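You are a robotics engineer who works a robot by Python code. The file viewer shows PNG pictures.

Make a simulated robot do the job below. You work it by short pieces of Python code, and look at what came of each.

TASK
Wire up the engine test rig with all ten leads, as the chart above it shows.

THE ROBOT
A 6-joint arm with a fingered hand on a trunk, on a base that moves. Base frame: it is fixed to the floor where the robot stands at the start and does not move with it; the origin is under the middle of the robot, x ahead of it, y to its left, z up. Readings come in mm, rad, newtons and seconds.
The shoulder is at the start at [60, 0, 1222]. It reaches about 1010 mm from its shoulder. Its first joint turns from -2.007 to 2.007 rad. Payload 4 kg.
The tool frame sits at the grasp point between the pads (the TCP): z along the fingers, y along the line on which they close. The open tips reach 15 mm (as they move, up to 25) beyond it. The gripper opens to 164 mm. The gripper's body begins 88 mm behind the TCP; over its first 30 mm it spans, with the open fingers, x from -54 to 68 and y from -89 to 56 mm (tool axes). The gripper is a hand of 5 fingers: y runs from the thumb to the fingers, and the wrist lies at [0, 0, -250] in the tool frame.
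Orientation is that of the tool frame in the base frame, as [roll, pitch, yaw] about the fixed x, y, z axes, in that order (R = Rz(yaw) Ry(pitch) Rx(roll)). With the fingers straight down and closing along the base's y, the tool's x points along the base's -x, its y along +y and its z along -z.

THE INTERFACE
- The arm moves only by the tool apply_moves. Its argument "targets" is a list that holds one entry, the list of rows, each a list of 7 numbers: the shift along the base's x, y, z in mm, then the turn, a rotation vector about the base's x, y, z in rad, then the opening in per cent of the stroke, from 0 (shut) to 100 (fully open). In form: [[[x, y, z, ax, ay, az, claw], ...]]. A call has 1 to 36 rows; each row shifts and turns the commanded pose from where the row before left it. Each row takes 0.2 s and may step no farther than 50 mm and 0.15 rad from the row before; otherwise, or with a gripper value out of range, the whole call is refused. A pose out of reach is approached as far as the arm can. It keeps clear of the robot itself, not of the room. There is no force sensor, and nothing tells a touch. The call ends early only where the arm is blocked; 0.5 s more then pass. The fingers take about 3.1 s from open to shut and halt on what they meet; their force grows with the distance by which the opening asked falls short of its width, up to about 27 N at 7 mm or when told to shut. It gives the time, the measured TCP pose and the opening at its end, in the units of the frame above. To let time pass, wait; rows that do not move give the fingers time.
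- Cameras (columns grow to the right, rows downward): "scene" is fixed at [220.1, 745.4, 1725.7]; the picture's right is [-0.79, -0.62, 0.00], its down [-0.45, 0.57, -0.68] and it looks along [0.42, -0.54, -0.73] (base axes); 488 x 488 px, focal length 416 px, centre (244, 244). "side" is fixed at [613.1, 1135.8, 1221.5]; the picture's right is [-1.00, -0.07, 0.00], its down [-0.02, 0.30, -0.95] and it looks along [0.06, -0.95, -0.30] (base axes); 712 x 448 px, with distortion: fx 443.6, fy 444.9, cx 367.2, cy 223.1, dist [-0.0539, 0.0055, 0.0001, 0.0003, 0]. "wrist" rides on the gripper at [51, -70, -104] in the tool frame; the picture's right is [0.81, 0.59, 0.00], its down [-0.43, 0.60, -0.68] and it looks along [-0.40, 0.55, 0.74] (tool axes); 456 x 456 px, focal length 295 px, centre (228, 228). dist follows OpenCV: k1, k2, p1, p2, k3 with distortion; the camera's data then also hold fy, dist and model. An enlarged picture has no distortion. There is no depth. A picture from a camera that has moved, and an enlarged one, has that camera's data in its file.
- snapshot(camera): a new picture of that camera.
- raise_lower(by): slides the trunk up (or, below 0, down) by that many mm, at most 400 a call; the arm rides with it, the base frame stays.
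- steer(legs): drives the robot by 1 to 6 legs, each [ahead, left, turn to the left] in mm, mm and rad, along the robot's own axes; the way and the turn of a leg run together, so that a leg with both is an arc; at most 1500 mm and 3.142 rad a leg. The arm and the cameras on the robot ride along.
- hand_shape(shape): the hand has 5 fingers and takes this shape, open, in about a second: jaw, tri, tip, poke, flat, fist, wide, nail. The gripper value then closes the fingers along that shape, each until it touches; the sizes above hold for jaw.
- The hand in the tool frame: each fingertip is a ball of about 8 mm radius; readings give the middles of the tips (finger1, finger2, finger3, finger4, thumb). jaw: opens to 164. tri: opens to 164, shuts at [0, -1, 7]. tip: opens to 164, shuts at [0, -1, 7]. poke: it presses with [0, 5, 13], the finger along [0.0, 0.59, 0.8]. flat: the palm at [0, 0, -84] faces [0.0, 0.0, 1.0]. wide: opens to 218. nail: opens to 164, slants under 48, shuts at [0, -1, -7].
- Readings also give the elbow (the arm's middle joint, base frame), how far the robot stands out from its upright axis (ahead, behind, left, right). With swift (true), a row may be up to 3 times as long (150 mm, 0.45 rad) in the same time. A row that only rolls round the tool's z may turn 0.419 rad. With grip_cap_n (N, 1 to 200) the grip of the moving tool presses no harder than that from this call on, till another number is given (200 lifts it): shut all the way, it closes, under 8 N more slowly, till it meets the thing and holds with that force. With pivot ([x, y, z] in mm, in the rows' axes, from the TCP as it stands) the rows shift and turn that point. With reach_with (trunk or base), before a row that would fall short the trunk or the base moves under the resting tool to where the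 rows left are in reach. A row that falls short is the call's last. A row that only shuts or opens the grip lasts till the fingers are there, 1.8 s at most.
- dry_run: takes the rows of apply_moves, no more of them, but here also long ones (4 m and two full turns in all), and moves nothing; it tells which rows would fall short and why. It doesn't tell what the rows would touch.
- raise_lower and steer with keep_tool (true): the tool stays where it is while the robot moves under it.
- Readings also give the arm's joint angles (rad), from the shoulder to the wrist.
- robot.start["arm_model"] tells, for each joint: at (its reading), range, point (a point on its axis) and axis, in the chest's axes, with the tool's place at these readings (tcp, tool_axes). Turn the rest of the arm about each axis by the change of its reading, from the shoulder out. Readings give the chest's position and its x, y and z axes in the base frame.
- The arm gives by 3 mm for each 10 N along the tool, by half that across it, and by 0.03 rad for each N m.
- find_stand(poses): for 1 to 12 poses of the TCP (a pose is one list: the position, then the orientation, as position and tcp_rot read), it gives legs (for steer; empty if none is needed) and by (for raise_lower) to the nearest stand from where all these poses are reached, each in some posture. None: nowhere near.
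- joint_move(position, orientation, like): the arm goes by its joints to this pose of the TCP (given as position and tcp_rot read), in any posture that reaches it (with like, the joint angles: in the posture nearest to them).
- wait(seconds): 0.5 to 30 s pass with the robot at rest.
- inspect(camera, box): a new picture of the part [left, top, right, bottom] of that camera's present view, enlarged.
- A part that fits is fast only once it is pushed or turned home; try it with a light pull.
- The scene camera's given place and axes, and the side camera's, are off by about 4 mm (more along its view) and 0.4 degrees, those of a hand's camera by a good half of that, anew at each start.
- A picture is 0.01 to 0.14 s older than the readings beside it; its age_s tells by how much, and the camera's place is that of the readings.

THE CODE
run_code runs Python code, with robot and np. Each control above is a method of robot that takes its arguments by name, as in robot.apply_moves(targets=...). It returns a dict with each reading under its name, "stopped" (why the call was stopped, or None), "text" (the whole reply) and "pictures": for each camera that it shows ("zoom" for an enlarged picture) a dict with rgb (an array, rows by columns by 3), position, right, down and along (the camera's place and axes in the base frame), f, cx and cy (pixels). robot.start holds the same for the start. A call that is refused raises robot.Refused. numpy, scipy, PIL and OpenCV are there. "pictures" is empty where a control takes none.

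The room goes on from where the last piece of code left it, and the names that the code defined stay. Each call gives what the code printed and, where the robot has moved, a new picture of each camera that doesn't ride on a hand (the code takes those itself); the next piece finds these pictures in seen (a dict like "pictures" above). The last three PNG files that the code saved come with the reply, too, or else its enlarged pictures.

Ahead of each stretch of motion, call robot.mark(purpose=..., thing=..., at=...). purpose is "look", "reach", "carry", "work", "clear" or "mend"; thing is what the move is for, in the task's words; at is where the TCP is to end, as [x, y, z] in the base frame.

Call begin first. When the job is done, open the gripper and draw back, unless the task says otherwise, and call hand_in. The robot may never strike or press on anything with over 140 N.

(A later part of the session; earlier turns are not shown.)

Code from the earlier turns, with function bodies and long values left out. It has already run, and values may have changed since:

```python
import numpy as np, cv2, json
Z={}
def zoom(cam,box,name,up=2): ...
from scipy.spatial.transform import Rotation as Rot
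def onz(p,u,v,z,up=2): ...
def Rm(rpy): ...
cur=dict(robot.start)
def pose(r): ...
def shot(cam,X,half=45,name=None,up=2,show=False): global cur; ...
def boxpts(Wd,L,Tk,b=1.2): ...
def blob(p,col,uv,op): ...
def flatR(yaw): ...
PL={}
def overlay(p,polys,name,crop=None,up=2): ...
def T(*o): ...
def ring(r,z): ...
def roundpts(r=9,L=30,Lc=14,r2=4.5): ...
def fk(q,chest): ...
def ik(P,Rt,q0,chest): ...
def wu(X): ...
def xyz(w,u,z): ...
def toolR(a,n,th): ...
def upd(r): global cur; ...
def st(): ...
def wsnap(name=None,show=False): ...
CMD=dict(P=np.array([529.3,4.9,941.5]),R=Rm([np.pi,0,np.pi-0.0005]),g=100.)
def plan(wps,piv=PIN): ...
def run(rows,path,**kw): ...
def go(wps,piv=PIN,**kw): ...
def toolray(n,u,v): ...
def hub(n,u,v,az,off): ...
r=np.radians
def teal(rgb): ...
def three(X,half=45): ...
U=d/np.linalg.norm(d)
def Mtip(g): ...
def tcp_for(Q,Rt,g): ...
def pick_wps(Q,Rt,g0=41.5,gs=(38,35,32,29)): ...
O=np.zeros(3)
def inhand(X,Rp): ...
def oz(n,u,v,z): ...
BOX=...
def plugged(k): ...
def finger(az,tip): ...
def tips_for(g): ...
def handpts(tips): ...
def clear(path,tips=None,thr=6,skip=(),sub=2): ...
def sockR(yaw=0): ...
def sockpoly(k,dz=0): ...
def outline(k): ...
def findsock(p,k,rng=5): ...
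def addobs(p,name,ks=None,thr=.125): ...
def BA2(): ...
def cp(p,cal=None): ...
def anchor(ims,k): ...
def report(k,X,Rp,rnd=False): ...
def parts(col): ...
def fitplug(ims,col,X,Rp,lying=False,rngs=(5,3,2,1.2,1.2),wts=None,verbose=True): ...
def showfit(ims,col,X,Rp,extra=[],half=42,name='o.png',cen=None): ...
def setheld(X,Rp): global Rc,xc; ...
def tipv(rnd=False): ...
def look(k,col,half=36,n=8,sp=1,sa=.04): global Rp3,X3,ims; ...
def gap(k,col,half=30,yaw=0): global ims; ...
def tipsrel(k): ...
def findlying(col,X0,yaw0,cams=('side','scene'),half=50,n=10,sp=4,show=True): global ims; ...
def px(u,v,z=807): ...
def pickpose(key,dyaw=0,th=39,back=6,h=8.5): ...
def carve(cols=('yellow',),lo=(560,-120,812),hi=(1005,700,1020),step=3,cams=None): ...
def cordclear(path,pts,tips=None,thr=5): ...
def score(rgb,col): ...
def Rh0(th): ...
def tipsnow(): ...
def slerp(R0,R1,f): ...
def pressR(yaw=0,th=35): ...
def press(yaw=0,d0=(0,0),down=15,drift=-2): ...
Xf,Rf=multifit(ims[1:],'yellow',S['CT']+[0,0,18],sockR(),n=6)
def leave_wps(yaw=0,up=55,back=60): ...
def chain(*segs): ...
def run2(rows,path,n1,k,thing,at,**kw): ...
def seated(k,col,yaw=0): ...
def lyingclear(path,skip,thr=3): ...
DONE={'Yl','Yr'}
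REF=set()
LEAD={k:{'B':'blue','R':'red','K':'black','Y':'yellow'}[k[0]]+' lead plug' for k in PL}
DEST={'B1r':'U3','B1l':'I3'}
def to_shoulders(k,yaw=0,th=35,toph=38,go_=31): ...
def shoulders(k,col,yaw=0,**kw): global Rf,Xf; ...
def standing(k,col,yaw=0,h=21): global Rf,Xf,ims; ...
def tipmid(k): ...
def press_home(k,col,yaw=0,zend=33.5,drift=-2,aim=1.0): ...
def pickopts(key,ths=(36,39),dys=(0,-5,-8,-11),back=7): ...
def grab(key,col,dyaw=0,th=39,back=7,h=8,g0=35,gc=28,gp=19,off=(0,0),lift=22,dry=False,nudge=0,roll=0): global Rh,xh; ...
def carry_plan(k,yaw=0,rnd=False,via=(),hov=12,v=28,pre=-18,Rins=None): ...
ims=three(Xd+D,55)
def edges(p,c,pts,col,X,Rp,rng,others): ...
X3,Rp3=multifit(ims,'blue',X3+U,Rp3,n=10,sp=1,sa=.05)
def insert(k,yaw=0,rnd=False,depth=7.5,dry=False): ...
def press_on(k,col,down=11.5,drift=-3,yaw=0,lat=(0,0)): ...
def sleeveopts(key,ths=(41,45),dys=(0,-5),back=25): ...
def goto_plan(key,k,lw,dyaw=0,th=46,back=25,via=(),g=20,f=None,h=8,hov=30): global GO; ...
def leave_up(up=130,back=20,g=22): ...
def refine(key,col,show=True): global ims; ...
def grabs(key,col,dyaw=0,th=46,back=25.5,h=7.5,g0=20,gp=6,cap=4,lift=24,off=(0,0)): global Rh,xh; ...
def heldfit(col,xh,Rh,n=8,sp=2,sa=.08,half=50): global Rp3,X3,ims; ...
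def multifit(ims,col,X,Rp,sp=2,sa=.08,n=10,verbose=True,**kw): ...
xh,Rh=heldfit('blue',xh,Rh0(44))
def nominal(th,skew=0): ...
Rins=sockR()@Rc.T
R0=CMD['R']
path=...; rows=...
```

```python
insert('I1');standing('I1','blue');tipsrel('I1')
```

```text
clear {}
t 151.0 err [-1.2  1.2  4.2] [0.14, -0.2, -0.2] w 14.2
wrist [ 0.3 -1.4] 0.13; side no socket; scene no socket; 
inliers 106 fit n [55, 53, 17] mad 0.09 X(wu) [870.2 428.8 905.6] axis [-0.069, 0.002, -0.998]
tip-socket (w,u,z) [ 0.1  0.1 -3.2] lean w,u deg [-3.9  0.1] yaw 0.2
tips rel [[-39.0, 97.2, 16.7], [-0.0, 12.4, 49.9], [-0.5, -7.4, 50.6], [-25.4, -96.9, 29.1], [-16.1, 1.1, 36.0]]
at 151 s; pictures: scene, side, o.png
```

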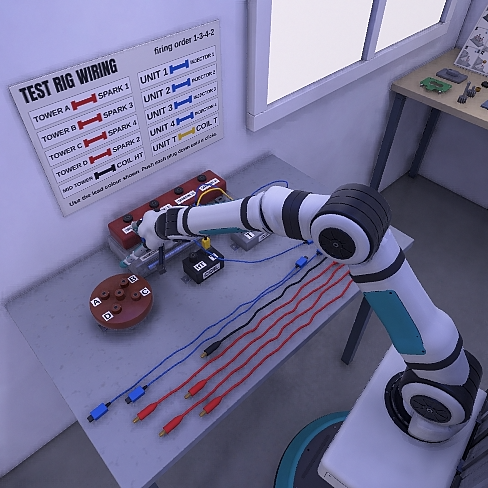

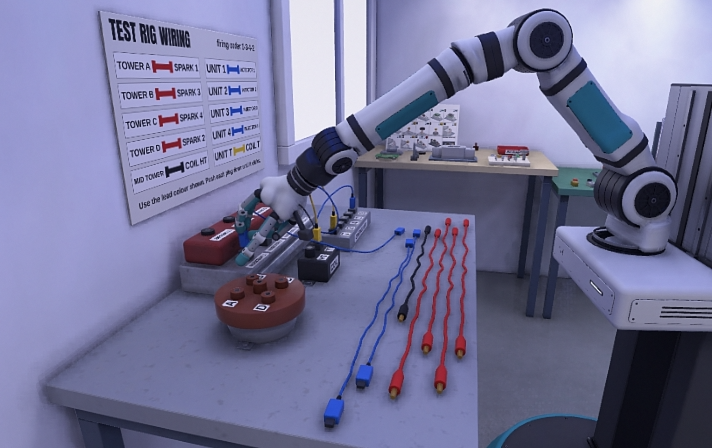

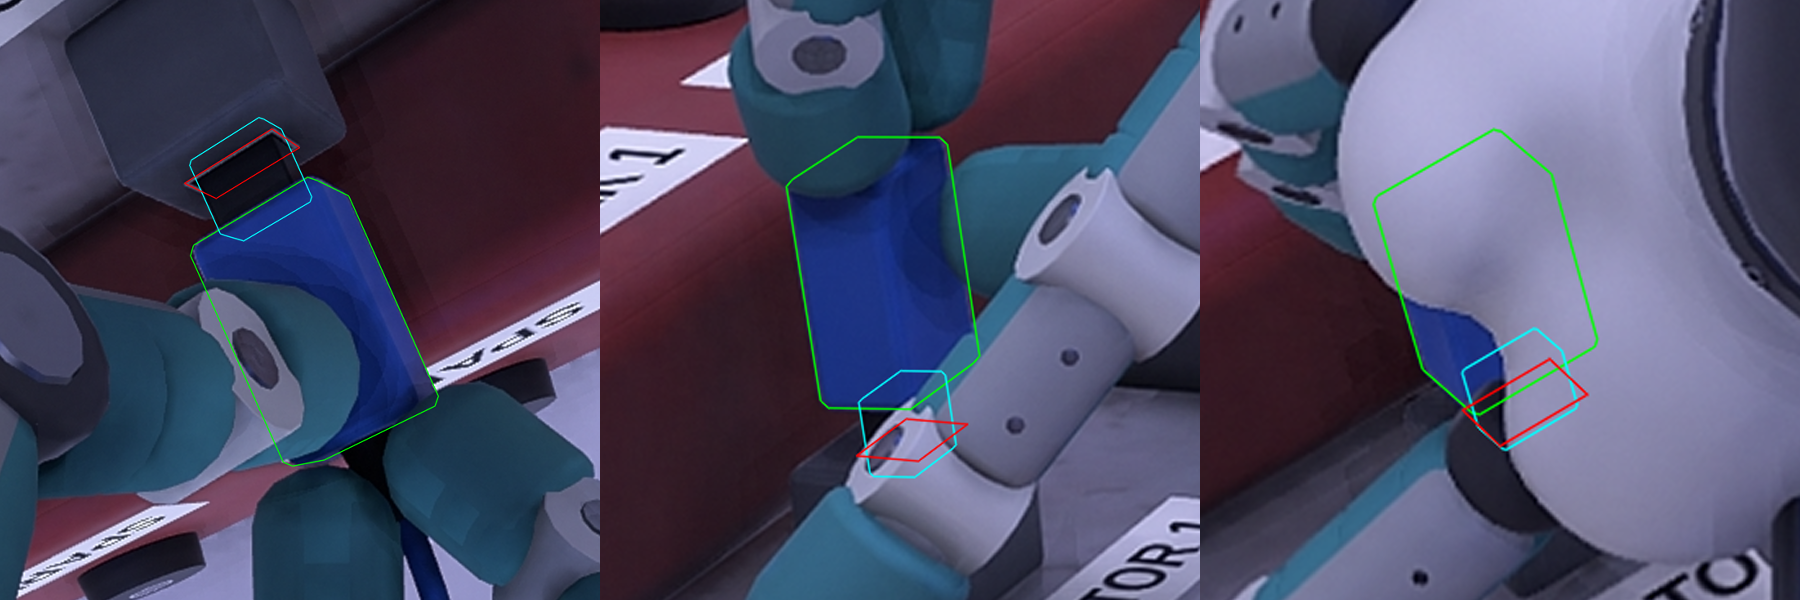

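```python
def press_on(k,col,down=12,drift=-3,yaw=0,gain=36):
    n=CMD['R'][:,2]*[1,1,0];n/=np.linalg.norm(n);lat=Rf[:,2]*[1,1,0]*gain;P0=CMD['P'].copy()
    go([(P0+lat*.7+[0,0,-2]+drift*.15*n,None,None,4),(P0+lat+[0,0,-down+.5]+drift*.7*n,None,None,2.5),(P0+lat+[0,0,-down]+drift*n,None,None,2)],O);tipsrel(k);standing(k,col,yaw,17)
press_on('I1','blue',down=12.5)
```

```text
t 152.9 err [-0.8  1.5  6.4] [0.23, -0.55, -0.07] w 15.1
tips rel [[-44.2, 97.6, 6.5], [-2.9, 12.9, 41.5], [-1.9, -7.0, 42.6], [-30.2, -96.5, 18.5], [-21.1, 1.5, 25.7]]
wrist no socket; side no socket; scene no socket; 
inliers 113 fit n [39, 70, 14] mad 0.08 X(wu) [869.2 429.6 899.1] axis [-0.033, -0.039, -0.999]
tip-socket (w,u,z) [ 0.  -0.3 -9.7] lean w,u deg [-1.9 -2.3] yaw 2.8
at 153 s; pictures: scene, side, o.png
```

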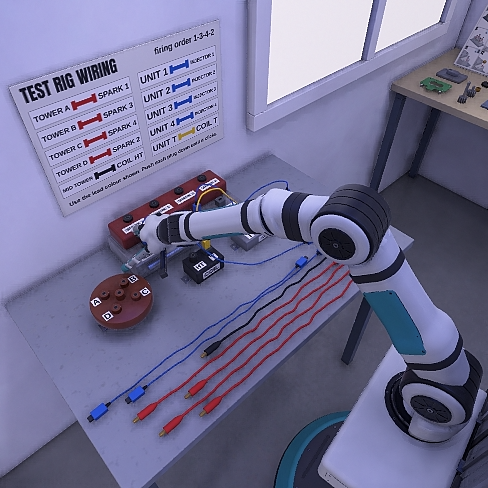

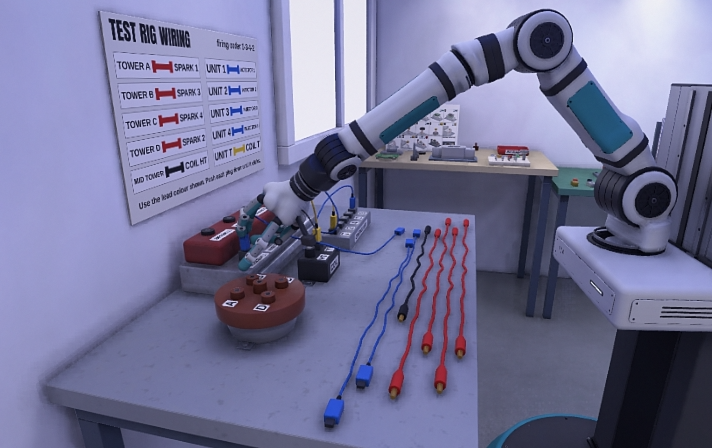

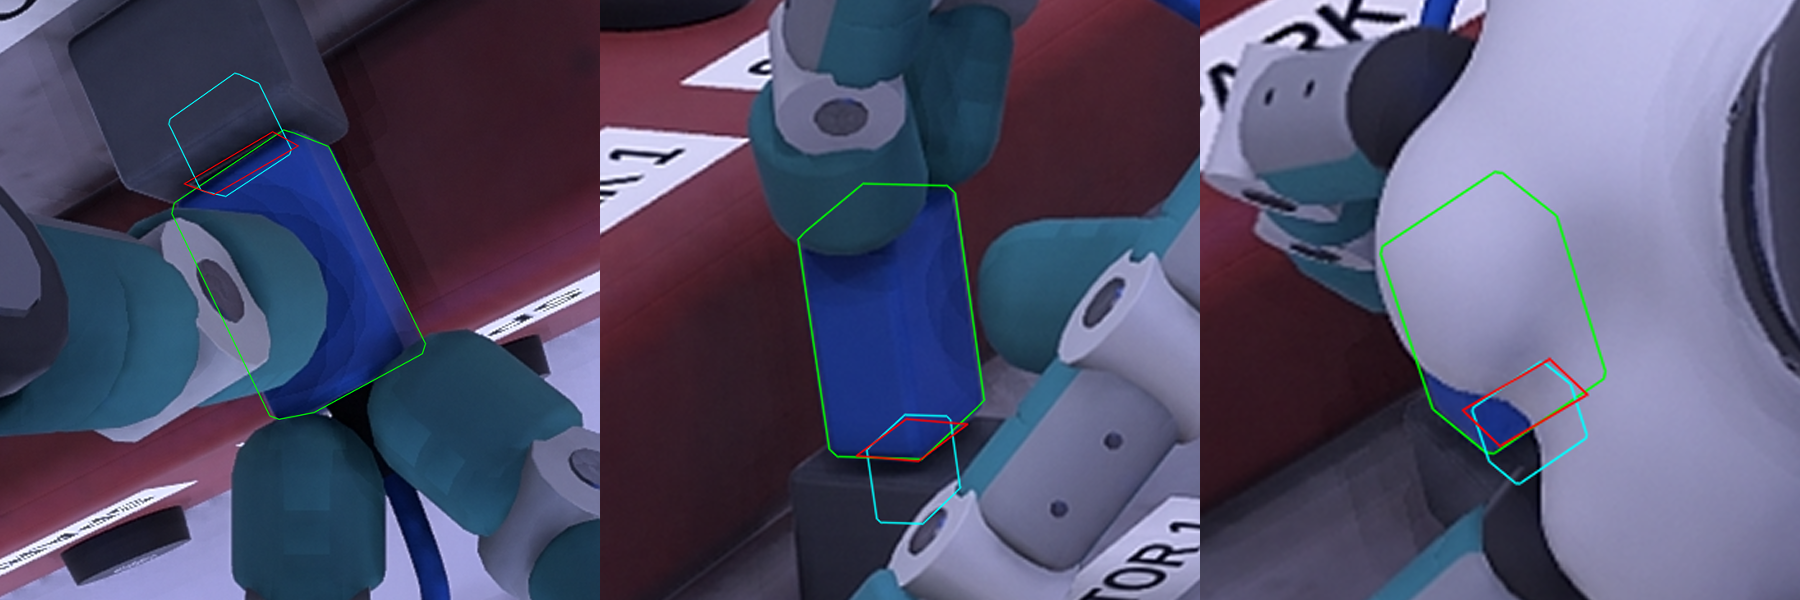

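```python
go([(CMD['P']+Rf[:,2]*[1,1,0]*36+[0,0,-2],None,None,1.5)],O);standing('I1','blue',0,16.5)
```

```text
t 153.5 err [-0.2  2.   6.5] [0.28, -0.67, -0.06] w 14.7
wrist no socket; side no socket; scene no socket; 
inliers 118 fit n [41, 74, 15] mad 0.08 X(wu) [869.1 427.8 897.7] axis [-0.01, 0.01, -1.0]
tip-socket (w,u,z) [  0.6  -0.6 -11.2] lean w,u deg [-0.6  0.6] yaw 2.4
at 153 s; pictures: scene, side, o.png
```

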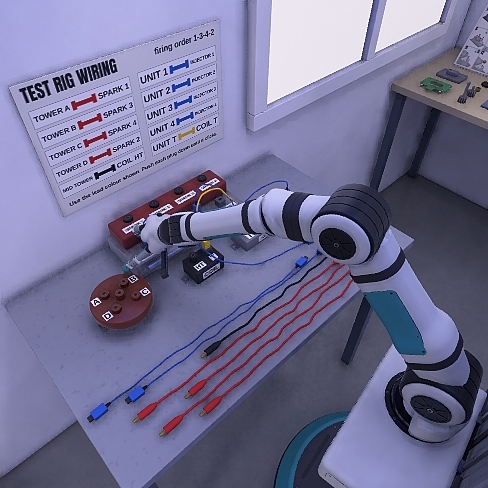

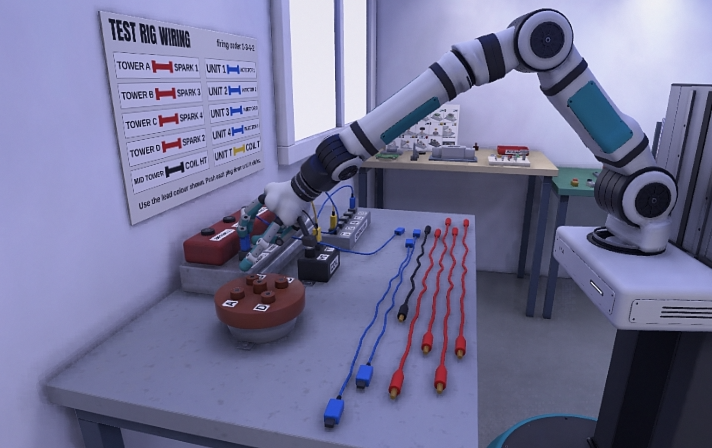

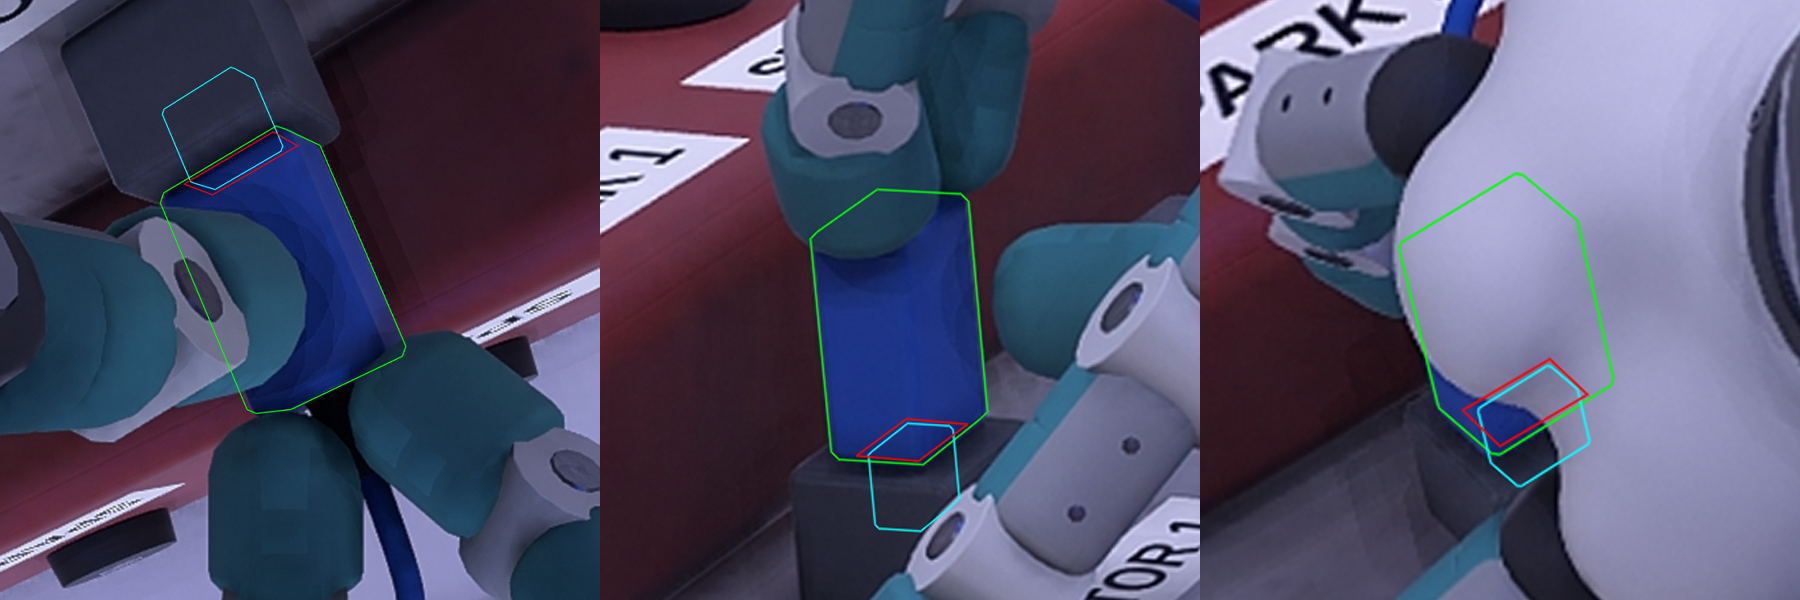

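```python
plugged('I1')
X0=onz(cp(Z['side0']),400,231,806,1);print(wu(X0))
PL['B2r']=findlying('blue',X0,-1.41*0+r(-125),half=60,n=14);print(np.degrees(PL['B2r'][1]))
sleeveopts('B2r',(43,46),(-5,0,5))
```

```text
[602.3  19.8 806. ]
inliers 66 fit n [63, 27] mad 0.28 X(wu) [603.2  22.3 805.9] axis [-0.211, -0.977, -0.017]
-111.18778395924515
43 -5 {'unit/f4.7': (6.4, 1)} {'table/f2.5': (-0.3, 0), 'table/f3.5': (-0.3, 0), 'unit/f4.7': (2.9, 0)} {'B3r': (-1.0, 'f2.3', 0)}
43 0 {'unit/f4.7': (6.4, 1)} {'table/f2.5': (-0.3, 0), 'table/f3.5': (-0.3, 0), 'unit/f4.7': (-0.8, 0)} {'B3r': (-3.2, 'f2.3', 0)}
43 5 {'unit/f4.7': (6.4, 1)} {'table/f2.5': (-0.3, 0), 'table/f3.5': (-0.3, 0), 'unit/f4.7': (-3.4, 0)} {'B3r': (-5.2, 'f2.3', 1)}
46 -5 {'unit/f4.7': (5.2, 1)} {'table/f2.7': (0.1, 0), 'table/f3.7': (0.1, 0), 'unit/f4.7': (3.0, 0)} {'B3r': (0.1, 'f2.4', 0)}
46 0 {'unit/f4.7': (5.2, 1)} {'table/f2.7': (0.1, 0), 'table/f3.7': (0.1, 0), 'unit/f4.7': (-1.1, 0)} {'B3r': (-1.2, 'f2.3', 1)}
46 5 {'unit/f4.7': (5.2, 1)} {'table/f2.7': (0.1, 0), 'table/f3.7': (0.1, 0), 'unit/f4.7': (-4.2, 0)} {'B3r': (-2.6, 'f2.3', 1)}
at 153 s; pictures: o.png
```

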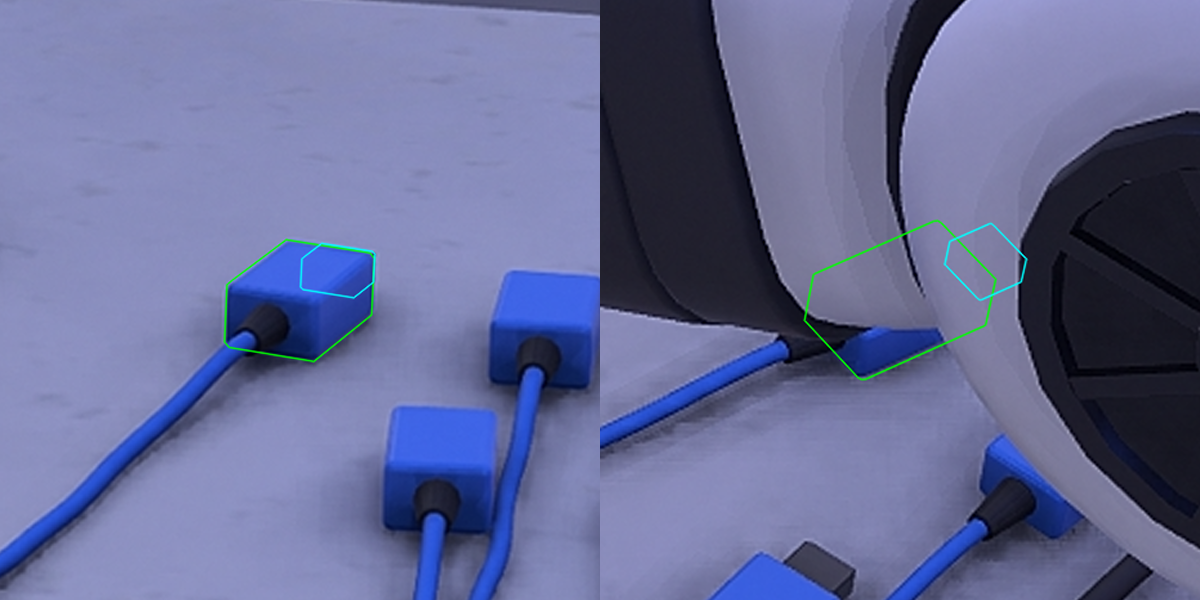

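```python
from PIL import Image
a=robot.inspect(camera='scene',box=[100,60,488,448]);Image.fromarray(a['pictures']['zoom']['rgb']).save('/tmp/ov1.png')
b=robot.snapshot(camera='side');Image.fromarray(b['pictures']['side']['rgb']).resize((1424,896),Image.LANCZOS).save('/tmp/ov2.png')
print({k:(wu(v[0]).round(0).tolist(),round(np.degrees(v[1]))) for k,v in PL.items()});print(DONE,DEST,LEAD,REF)
print(CMD, cur['fingertips'])
```

```text
{'Yl': ([672.0, 464.0, 806.0], 91), 'B1l': ([637.0, 476.0, 806.0], 90), 'B2l': ([600.0, 663.0, 806.0], 81), 'B3l': ([576.0, 764.0, 806.0], 81), 'B4l': ([554.0, 682.0, 806.0], 81), 'Yr': ([665.0, 127.0, 807.0], -99), 'B1r': ([632.0, -88.0, 806.0], -100), 'B2r': ([603.0, 22.0, 806.0], -111), 'B3r': ([576.0, 112.0, 806.0], -98), 'B4r': ([554.0, 29.0, 806.0], -98), 'Kl': ([525.0, 499.0, 807.0], 82), 'R1l': ([504.0, 702.0, 810.0], 80), 'R2l': ([471.0, 588.0, 811.0], 81), 'R3l': ([444.0, 677.0, 810.0], 81), 'R4l': ([418.0, 587.0, 811.0], 80), 'Kr': ([526.0, -25.0, 808.0], -98), 'R1r': ([496.0, -0.0, 807.0], -100), 'R2r': ([472.0, -115.0, 808.0], -99), 'R3r': ([449.0, -25.0, 808.0], -98), 'R4r': ([419.0, -115.0, 808.0], -99)}
{'B1l', 'Yr', 'B2l', 'B1r', 'Yl'} {'B1r': 'U3', 'B1l': 'I3', 'B2l': 'I1', 'B2r': 'U1'} {'Yl': 'yellow lead plug', 'B1l': 'blue lead plug', 'B2l': 'blue lead plug', 'B3l': 'blue lead plug', 'B4l': 'blue lead plug', 'Yr': 'yellow lead plug', 'B1r': 'blue lead plug', 'B2r': 'blue lead plug', 'B3r': 'blue lead plug', 'B4r': 'blue lead plug', 'Kl': 'black lead plug', 'R1l': 'red lead plug', 'R2l': 'red lead plug', 'R3l': 'red lead plug', 'R4l': 'red lead plug', 'Kr': 'black lead plug', 'R1r': 'red lead plug', 'R2r': 'red lead plug', 'R3r': 'red lead plug', 'R4r': 'red lead plug'} set()
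{'P': array([908.1, 289.6, 909.7]), 'R': array([[ 0.1,  0.7,  0.7],
       [ 1. , -0. , -0.1],
       [-0.1,  0.7, -0.7]]), 'g': 6.0} [[98.2, -32.1, 0.4], [9.1, 13.9, 6.9], [-10.8, 13.7, 6.7], [-96.7, -30.7, 0.3], [-0.1, -10.9, 3.6]]
at 153 s; pictures: ov1.png, ov2.png
```

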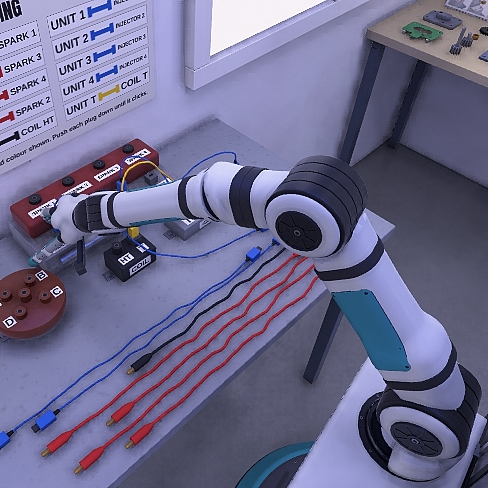

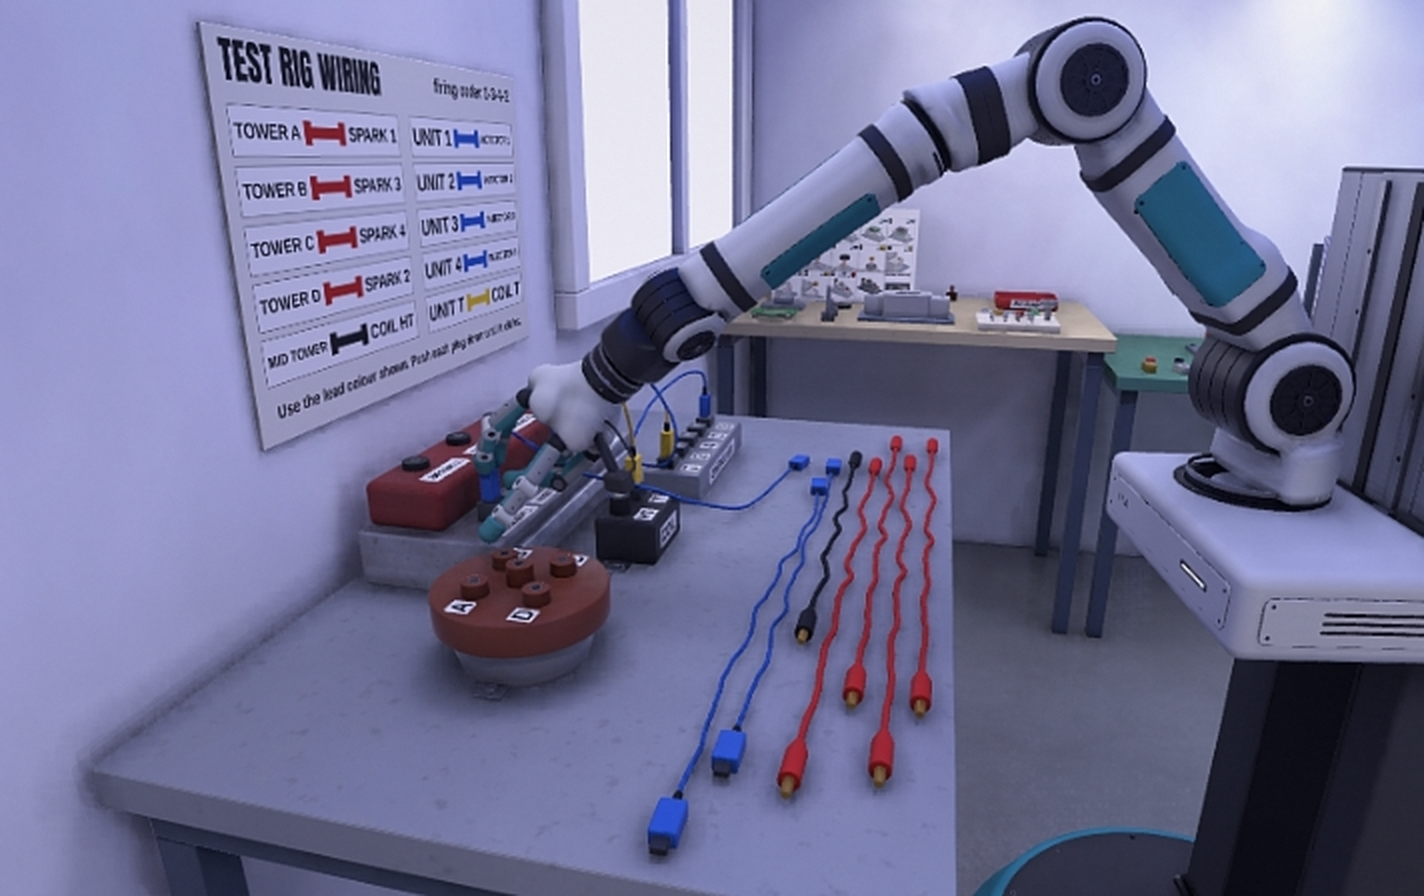

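```python
zoom('side',[370,195,490,270],'z1',up=2);zoom('scene',[280,220,400,320],'z2',up=2)
```

```text
at 153 s; pictures: z1.png, z2.png
```

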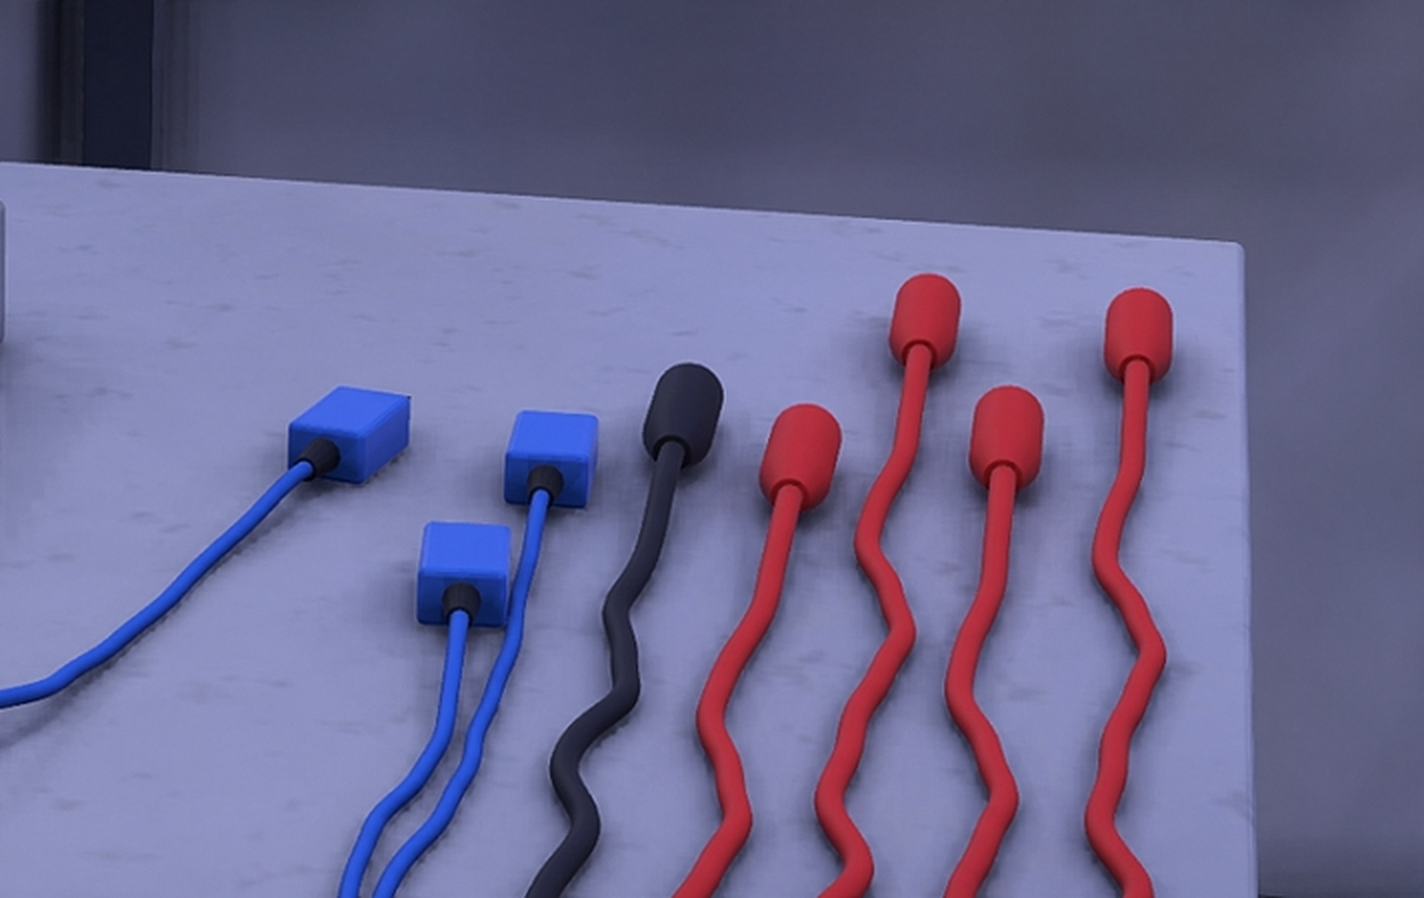

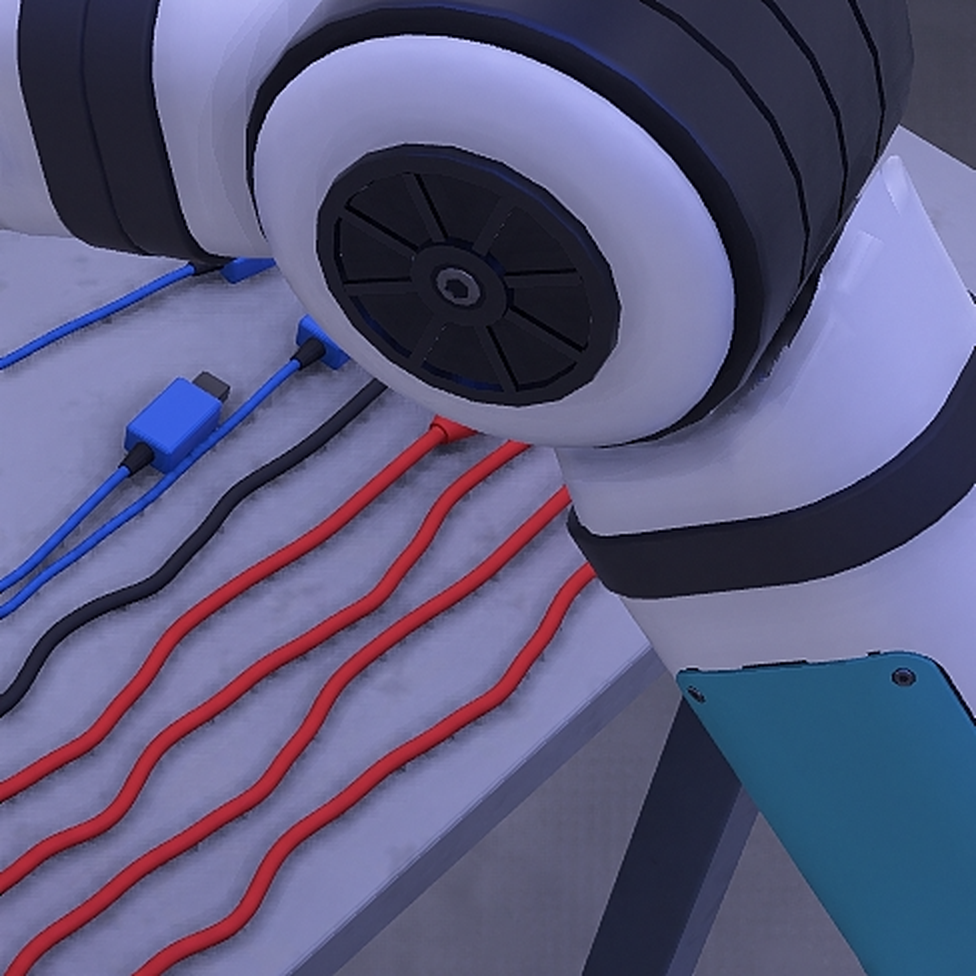

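```python
PL['B3r']=findlying('blue',xyz(567,112,806),r(-97));print(wu(PL['B3r'][0]),np.degrees(PL['B3r'][1]))
PL['B4r']=findlying('blue',PL['B4r'][0],r(-98),cams=('side',),show=False);print(wu(PL['B4r'][0]),np.degrees(PL['B4r'][1]))
PL['B2r']=findlying('blue',PL['B2r'][0],PL['B2r'][1],cams=('side',));print(wu(PL['B2r'][0]),np.degrees(PL['B2r'][1]))
sleeveopts('B2r',(44,46),(0,-3,-5,-8,4),25.5)
```

```text
inliers 125 fit n [56, 76] mad 0.1 X(wu) [563.1 112.5 805.7] axis [0.11, -0.994, -0.006]
[563.1 112.5 805.7] -92.7120890569
inliers 67 fit n [67] mad 0.07 X(wu) [557.1  -8.5 792.3] axis [0.023, -1.0, 0.016]
[557.1  -8.5 792.3] -97.73276065918584
inliers 64 fit n [64] mad 0.18 X(wu) [603.   23.4 806. ] axis [-0.209, -0.978, -0.003]
[603.   23.4 806. ] -111.11199157110157
44 0 {'unit/f4.7': (6.0, 1)} {'table/f2.5': (0.1, 0), 'table/f3.5': (0.1, 0), 'unit/f4.7': (-0.9, 0)} {}
44 -3 {'unit/f4.7': (6.0, 1)} {'table/f2.5': (0.1, 0), 'table/f3.5': (0.1, 0), 'unit/f4.7': (1.3, 0)} {}
44 -5 {'unit/f4.7': (6.0, 1)} {'table/f2.5': (0.1, 0), 'table/f3.5': (0.1, 0), 'unit/f4.7': (3.0, 0)} {}
44 -8 {'unit/f4.7': (6.0, 1)} {'table/f2.5': (0.1, 0), 'table/f3.5': (0.1, 0), 'unit/f4.7': (5.7, 0)} {}
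44 4 {'unit/f4.7': (6.0, 1)} {'table/f2.5': (0.1, 0), 'table/f3.5': (0.1, 0), 'unit/f4.7': (-3.2, 0)} {'B3r': (1.3, 'f2.3', 0)}
46 0 {'unit/f4.7': (5.2, 1)} {'table/f2.7': (0.1, 0), 'table/f3.7': (0.1, 0), 'unit/f4.7': (-1.0, 0)} {}
46 -3 {'unit/f4.7': (5.2, 1)} {'table/f2.7': (0.1, 0), 'table/f3.7': (0.1, 0), 'unit/f4.7': (1.3, 0)} {}
46 -5 {'unit/f4.7': (5.2, 1)} {'table/f2.7': (0.1, 0), 'table/f3.7': (0.1, 0), 'unit/f4.7': (3.1, 0)} {}
46 -8 {'unit/f4.7': (5.3, 1)} {'table/f2.7': (0.1, 0), 'table/f3.7': (0.1, 0), 'unit/f4.7': (5.9, 0)} {}
46 4 {'unit/f4.7': (5.2, 1)} {'table/f2.7': (0.1, 0), 'table/f3.7': (0.1, 0), 'unit/f4.7': (-3.6, 0)} {'B3r': (2.5, 'f2.3', 0)}
at 153 s; pictures: o.png
```

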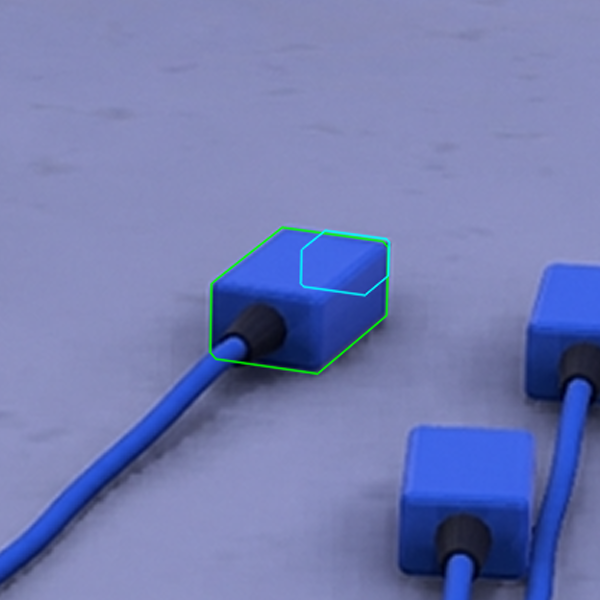

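```python
PL['B4r']=(xyz(554,29,806),r(-98))
BOX['yarch']=(np.array([745,160,880]),np.array([800,320,1035]))
path=goto_plan('B2r','I1',leave_up(100,45),dyaw=-6,via=[xyz(720,410,1000),xyz(625,290,965)],f=[.08,.5])
for P,R,g in path: print(wu(P).round(0),end=' ')
```

```text
26 {'yarch/f4.7': (-18.1, 4.5)} | pick {} {} every row is in reach
[852. 429. 915.] [853. 429. 921.] [852. 429. 926.] [849. 429. 933.] [846. 428. 940.] [833. 428. 963.] [820. 428. 986.] [ 806.  428. 1010.] [ 771.  421. 1004.] [736. 413. 998.] [701. 406. 993.] [685. 385. 989.] [669. 363. 985.] [653. 342. 982.] [638. 321. 978.] [623. 300. 975.] [608. 279. 972.] [608. 247. 962.] [608. 215. 952.] [608. 183. 941.] [608. 152. 931.] [609. 120. 920.] [609.  89. 909.] [610.  59. 898.] [608.  49. 877.] [605.  39. 856.]
at 153 s; pictures: scene, side
```

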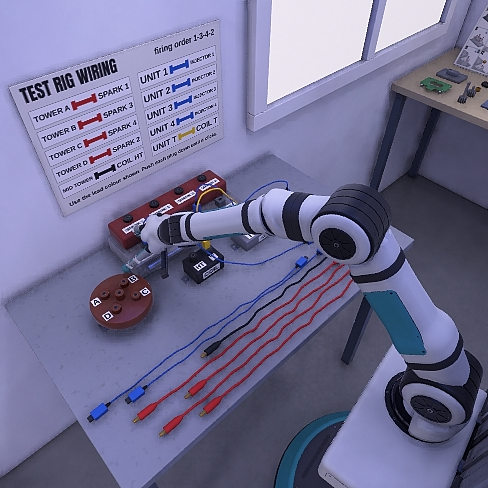

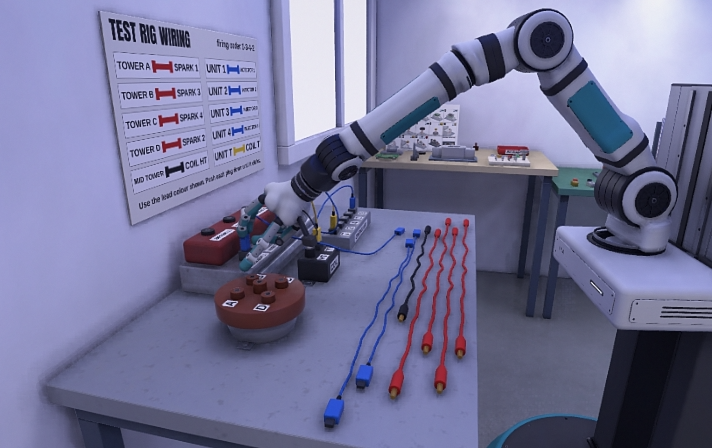

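```python
zoom('side',[215,165,375,265],'z1',up=2);zoom('scene',[115,180,235,300],'z2',up=2);wsnap('z3',True);
```

```text
at 153 s; pictures: z1.png, z2.png, z3.png
```

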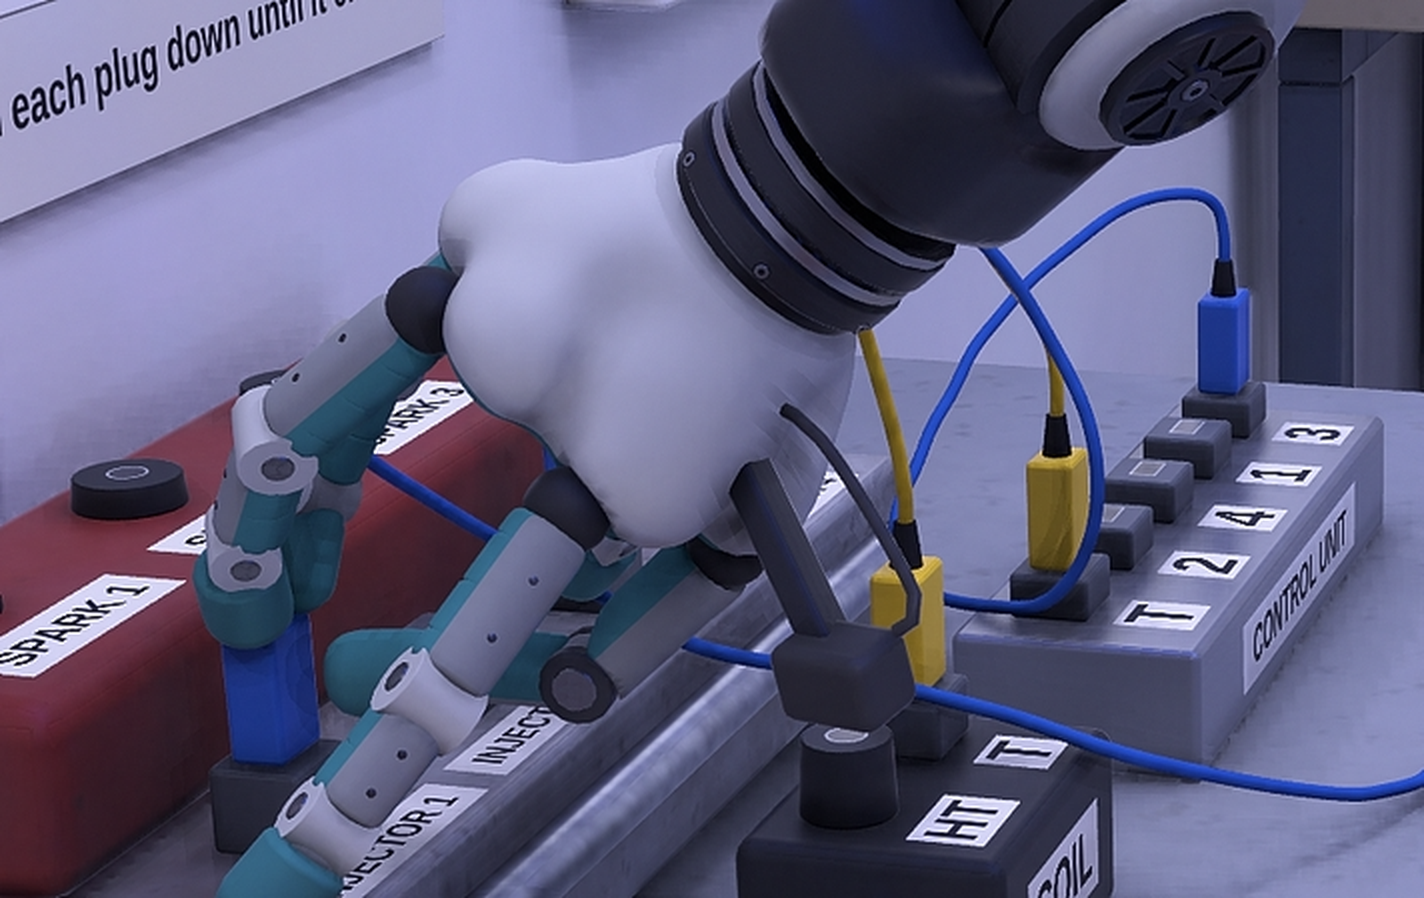

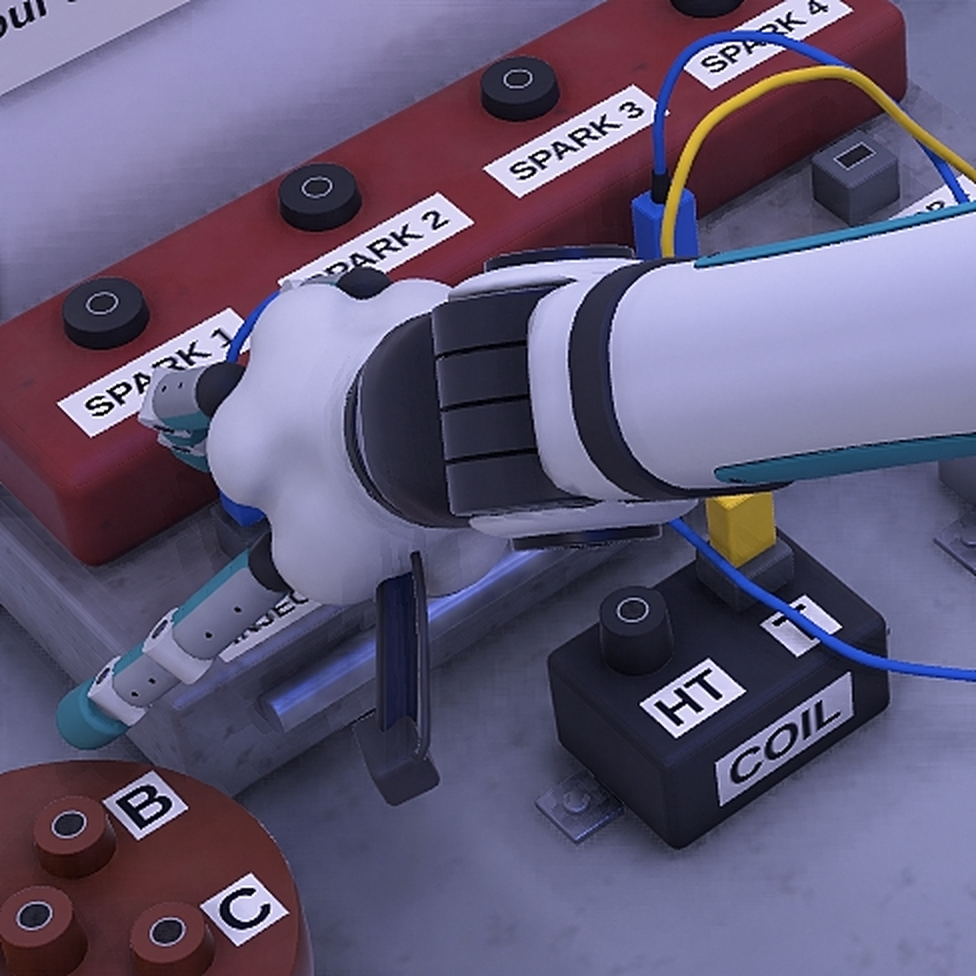

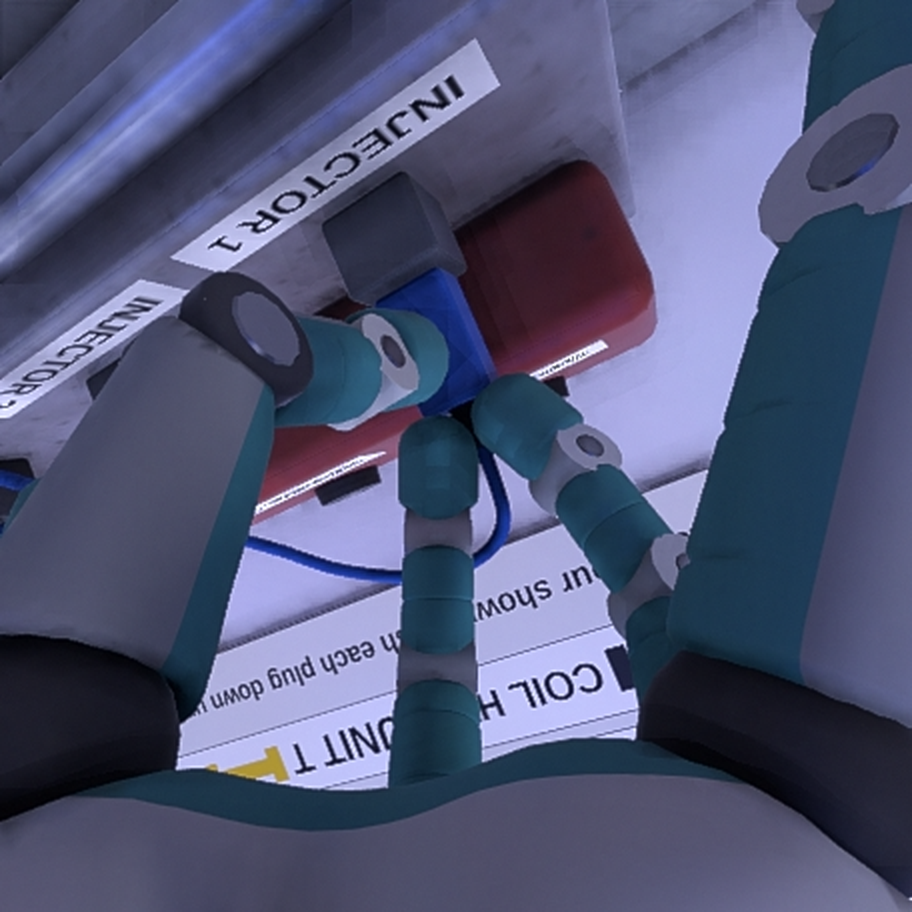

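```python
zoom('wrist',[0,200,90,290],'z1',up=2);zoom('side',[260,212,330,256],'z2',up=2);tipsrel('I1')
```

```text
tips rel [[-44.9, 96.8, 4.7], [-3.7, 12.0, 39.6], [-2.6, -7.8, 40.7], [-30.9, -97.3, 16.5], [-21.9, 0.7, 23.8]]
at 153 s; pictures: z1.png, z2.png
```

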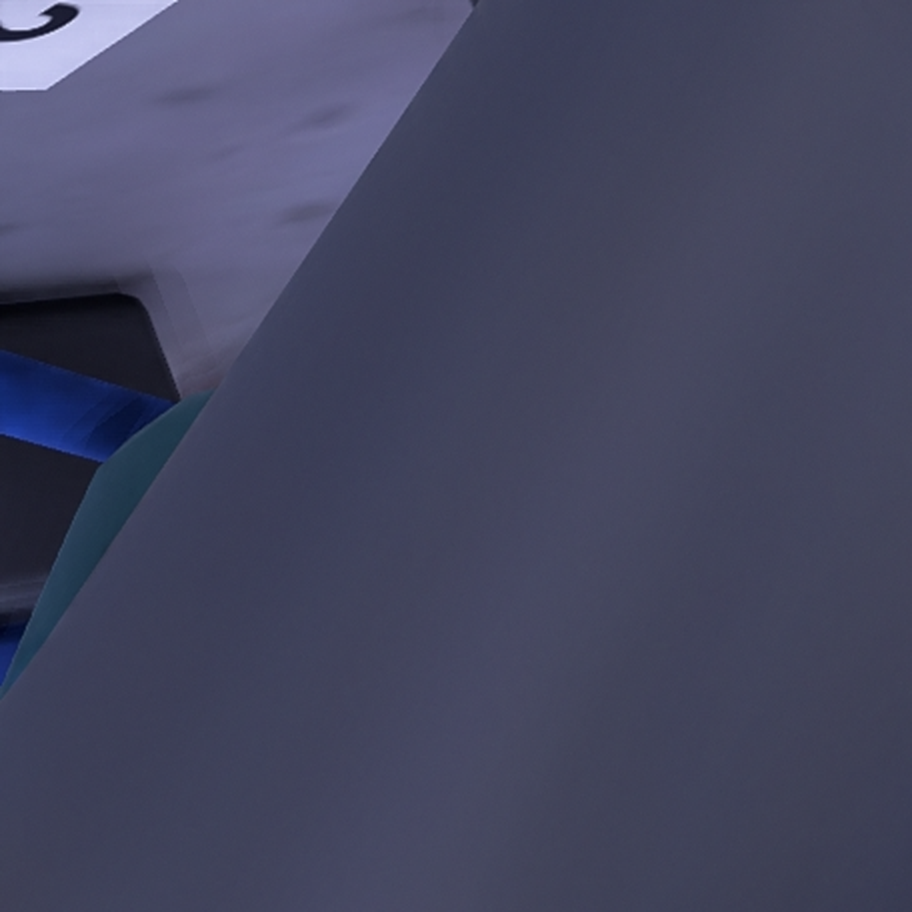

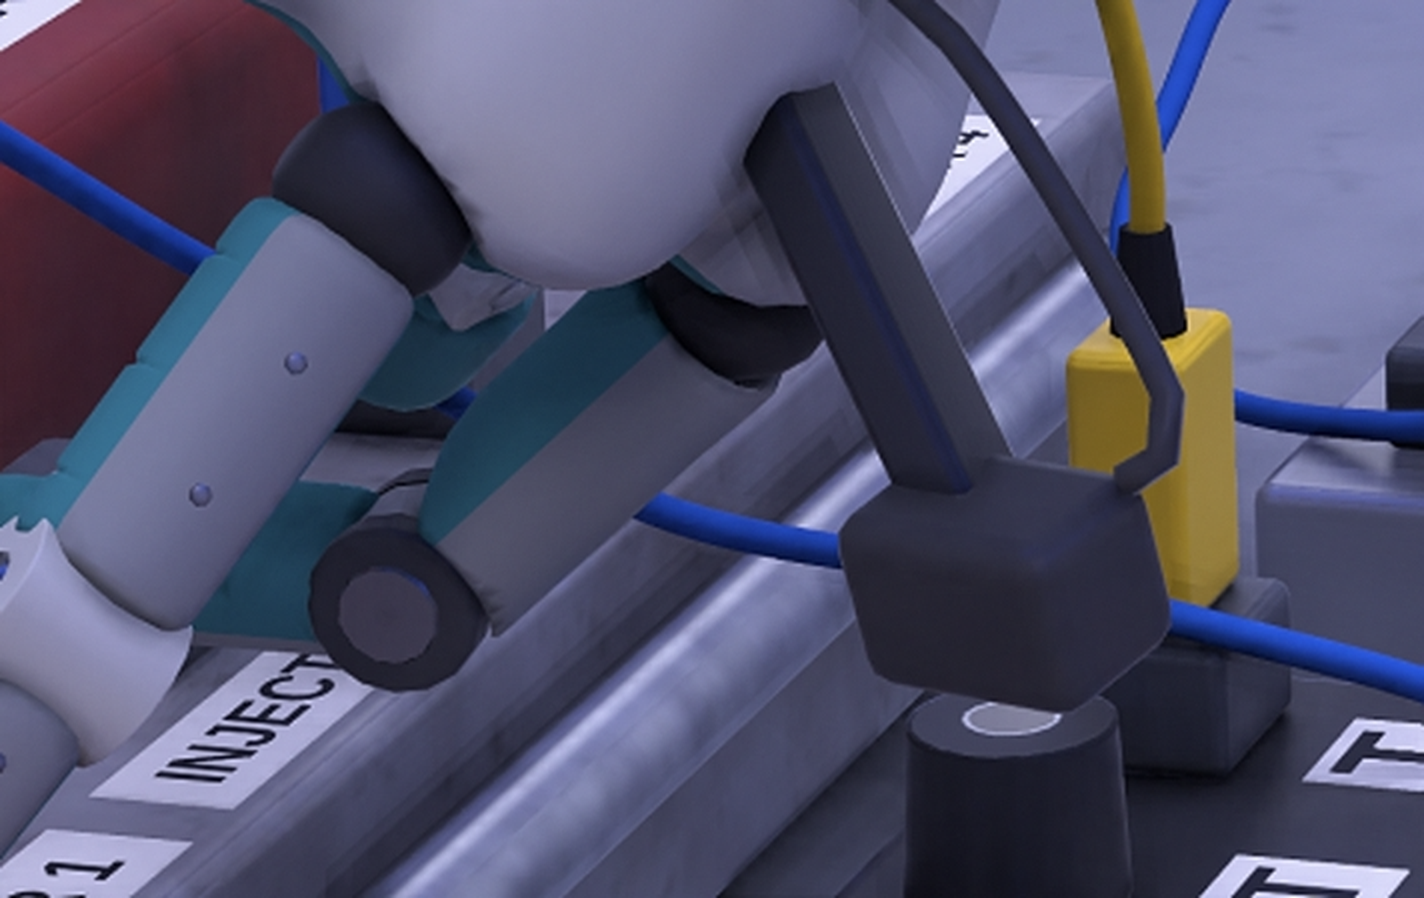

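```python
lw=leave_up(100,45);lw[-1]=(lw[-1][0]+14*U,)+lw[-1][1:]
path=goto_plan('B2r','I1',lw,dyaw=-6,via=[xyz(715,432,1000),xyz(615,300,965)],f=[.05,.5])
```

```text
27 {'yarch/f4.7': (-4.9, 5)} | pick {} {} every row is in reach
at 153 s; pictures: scene, side
```

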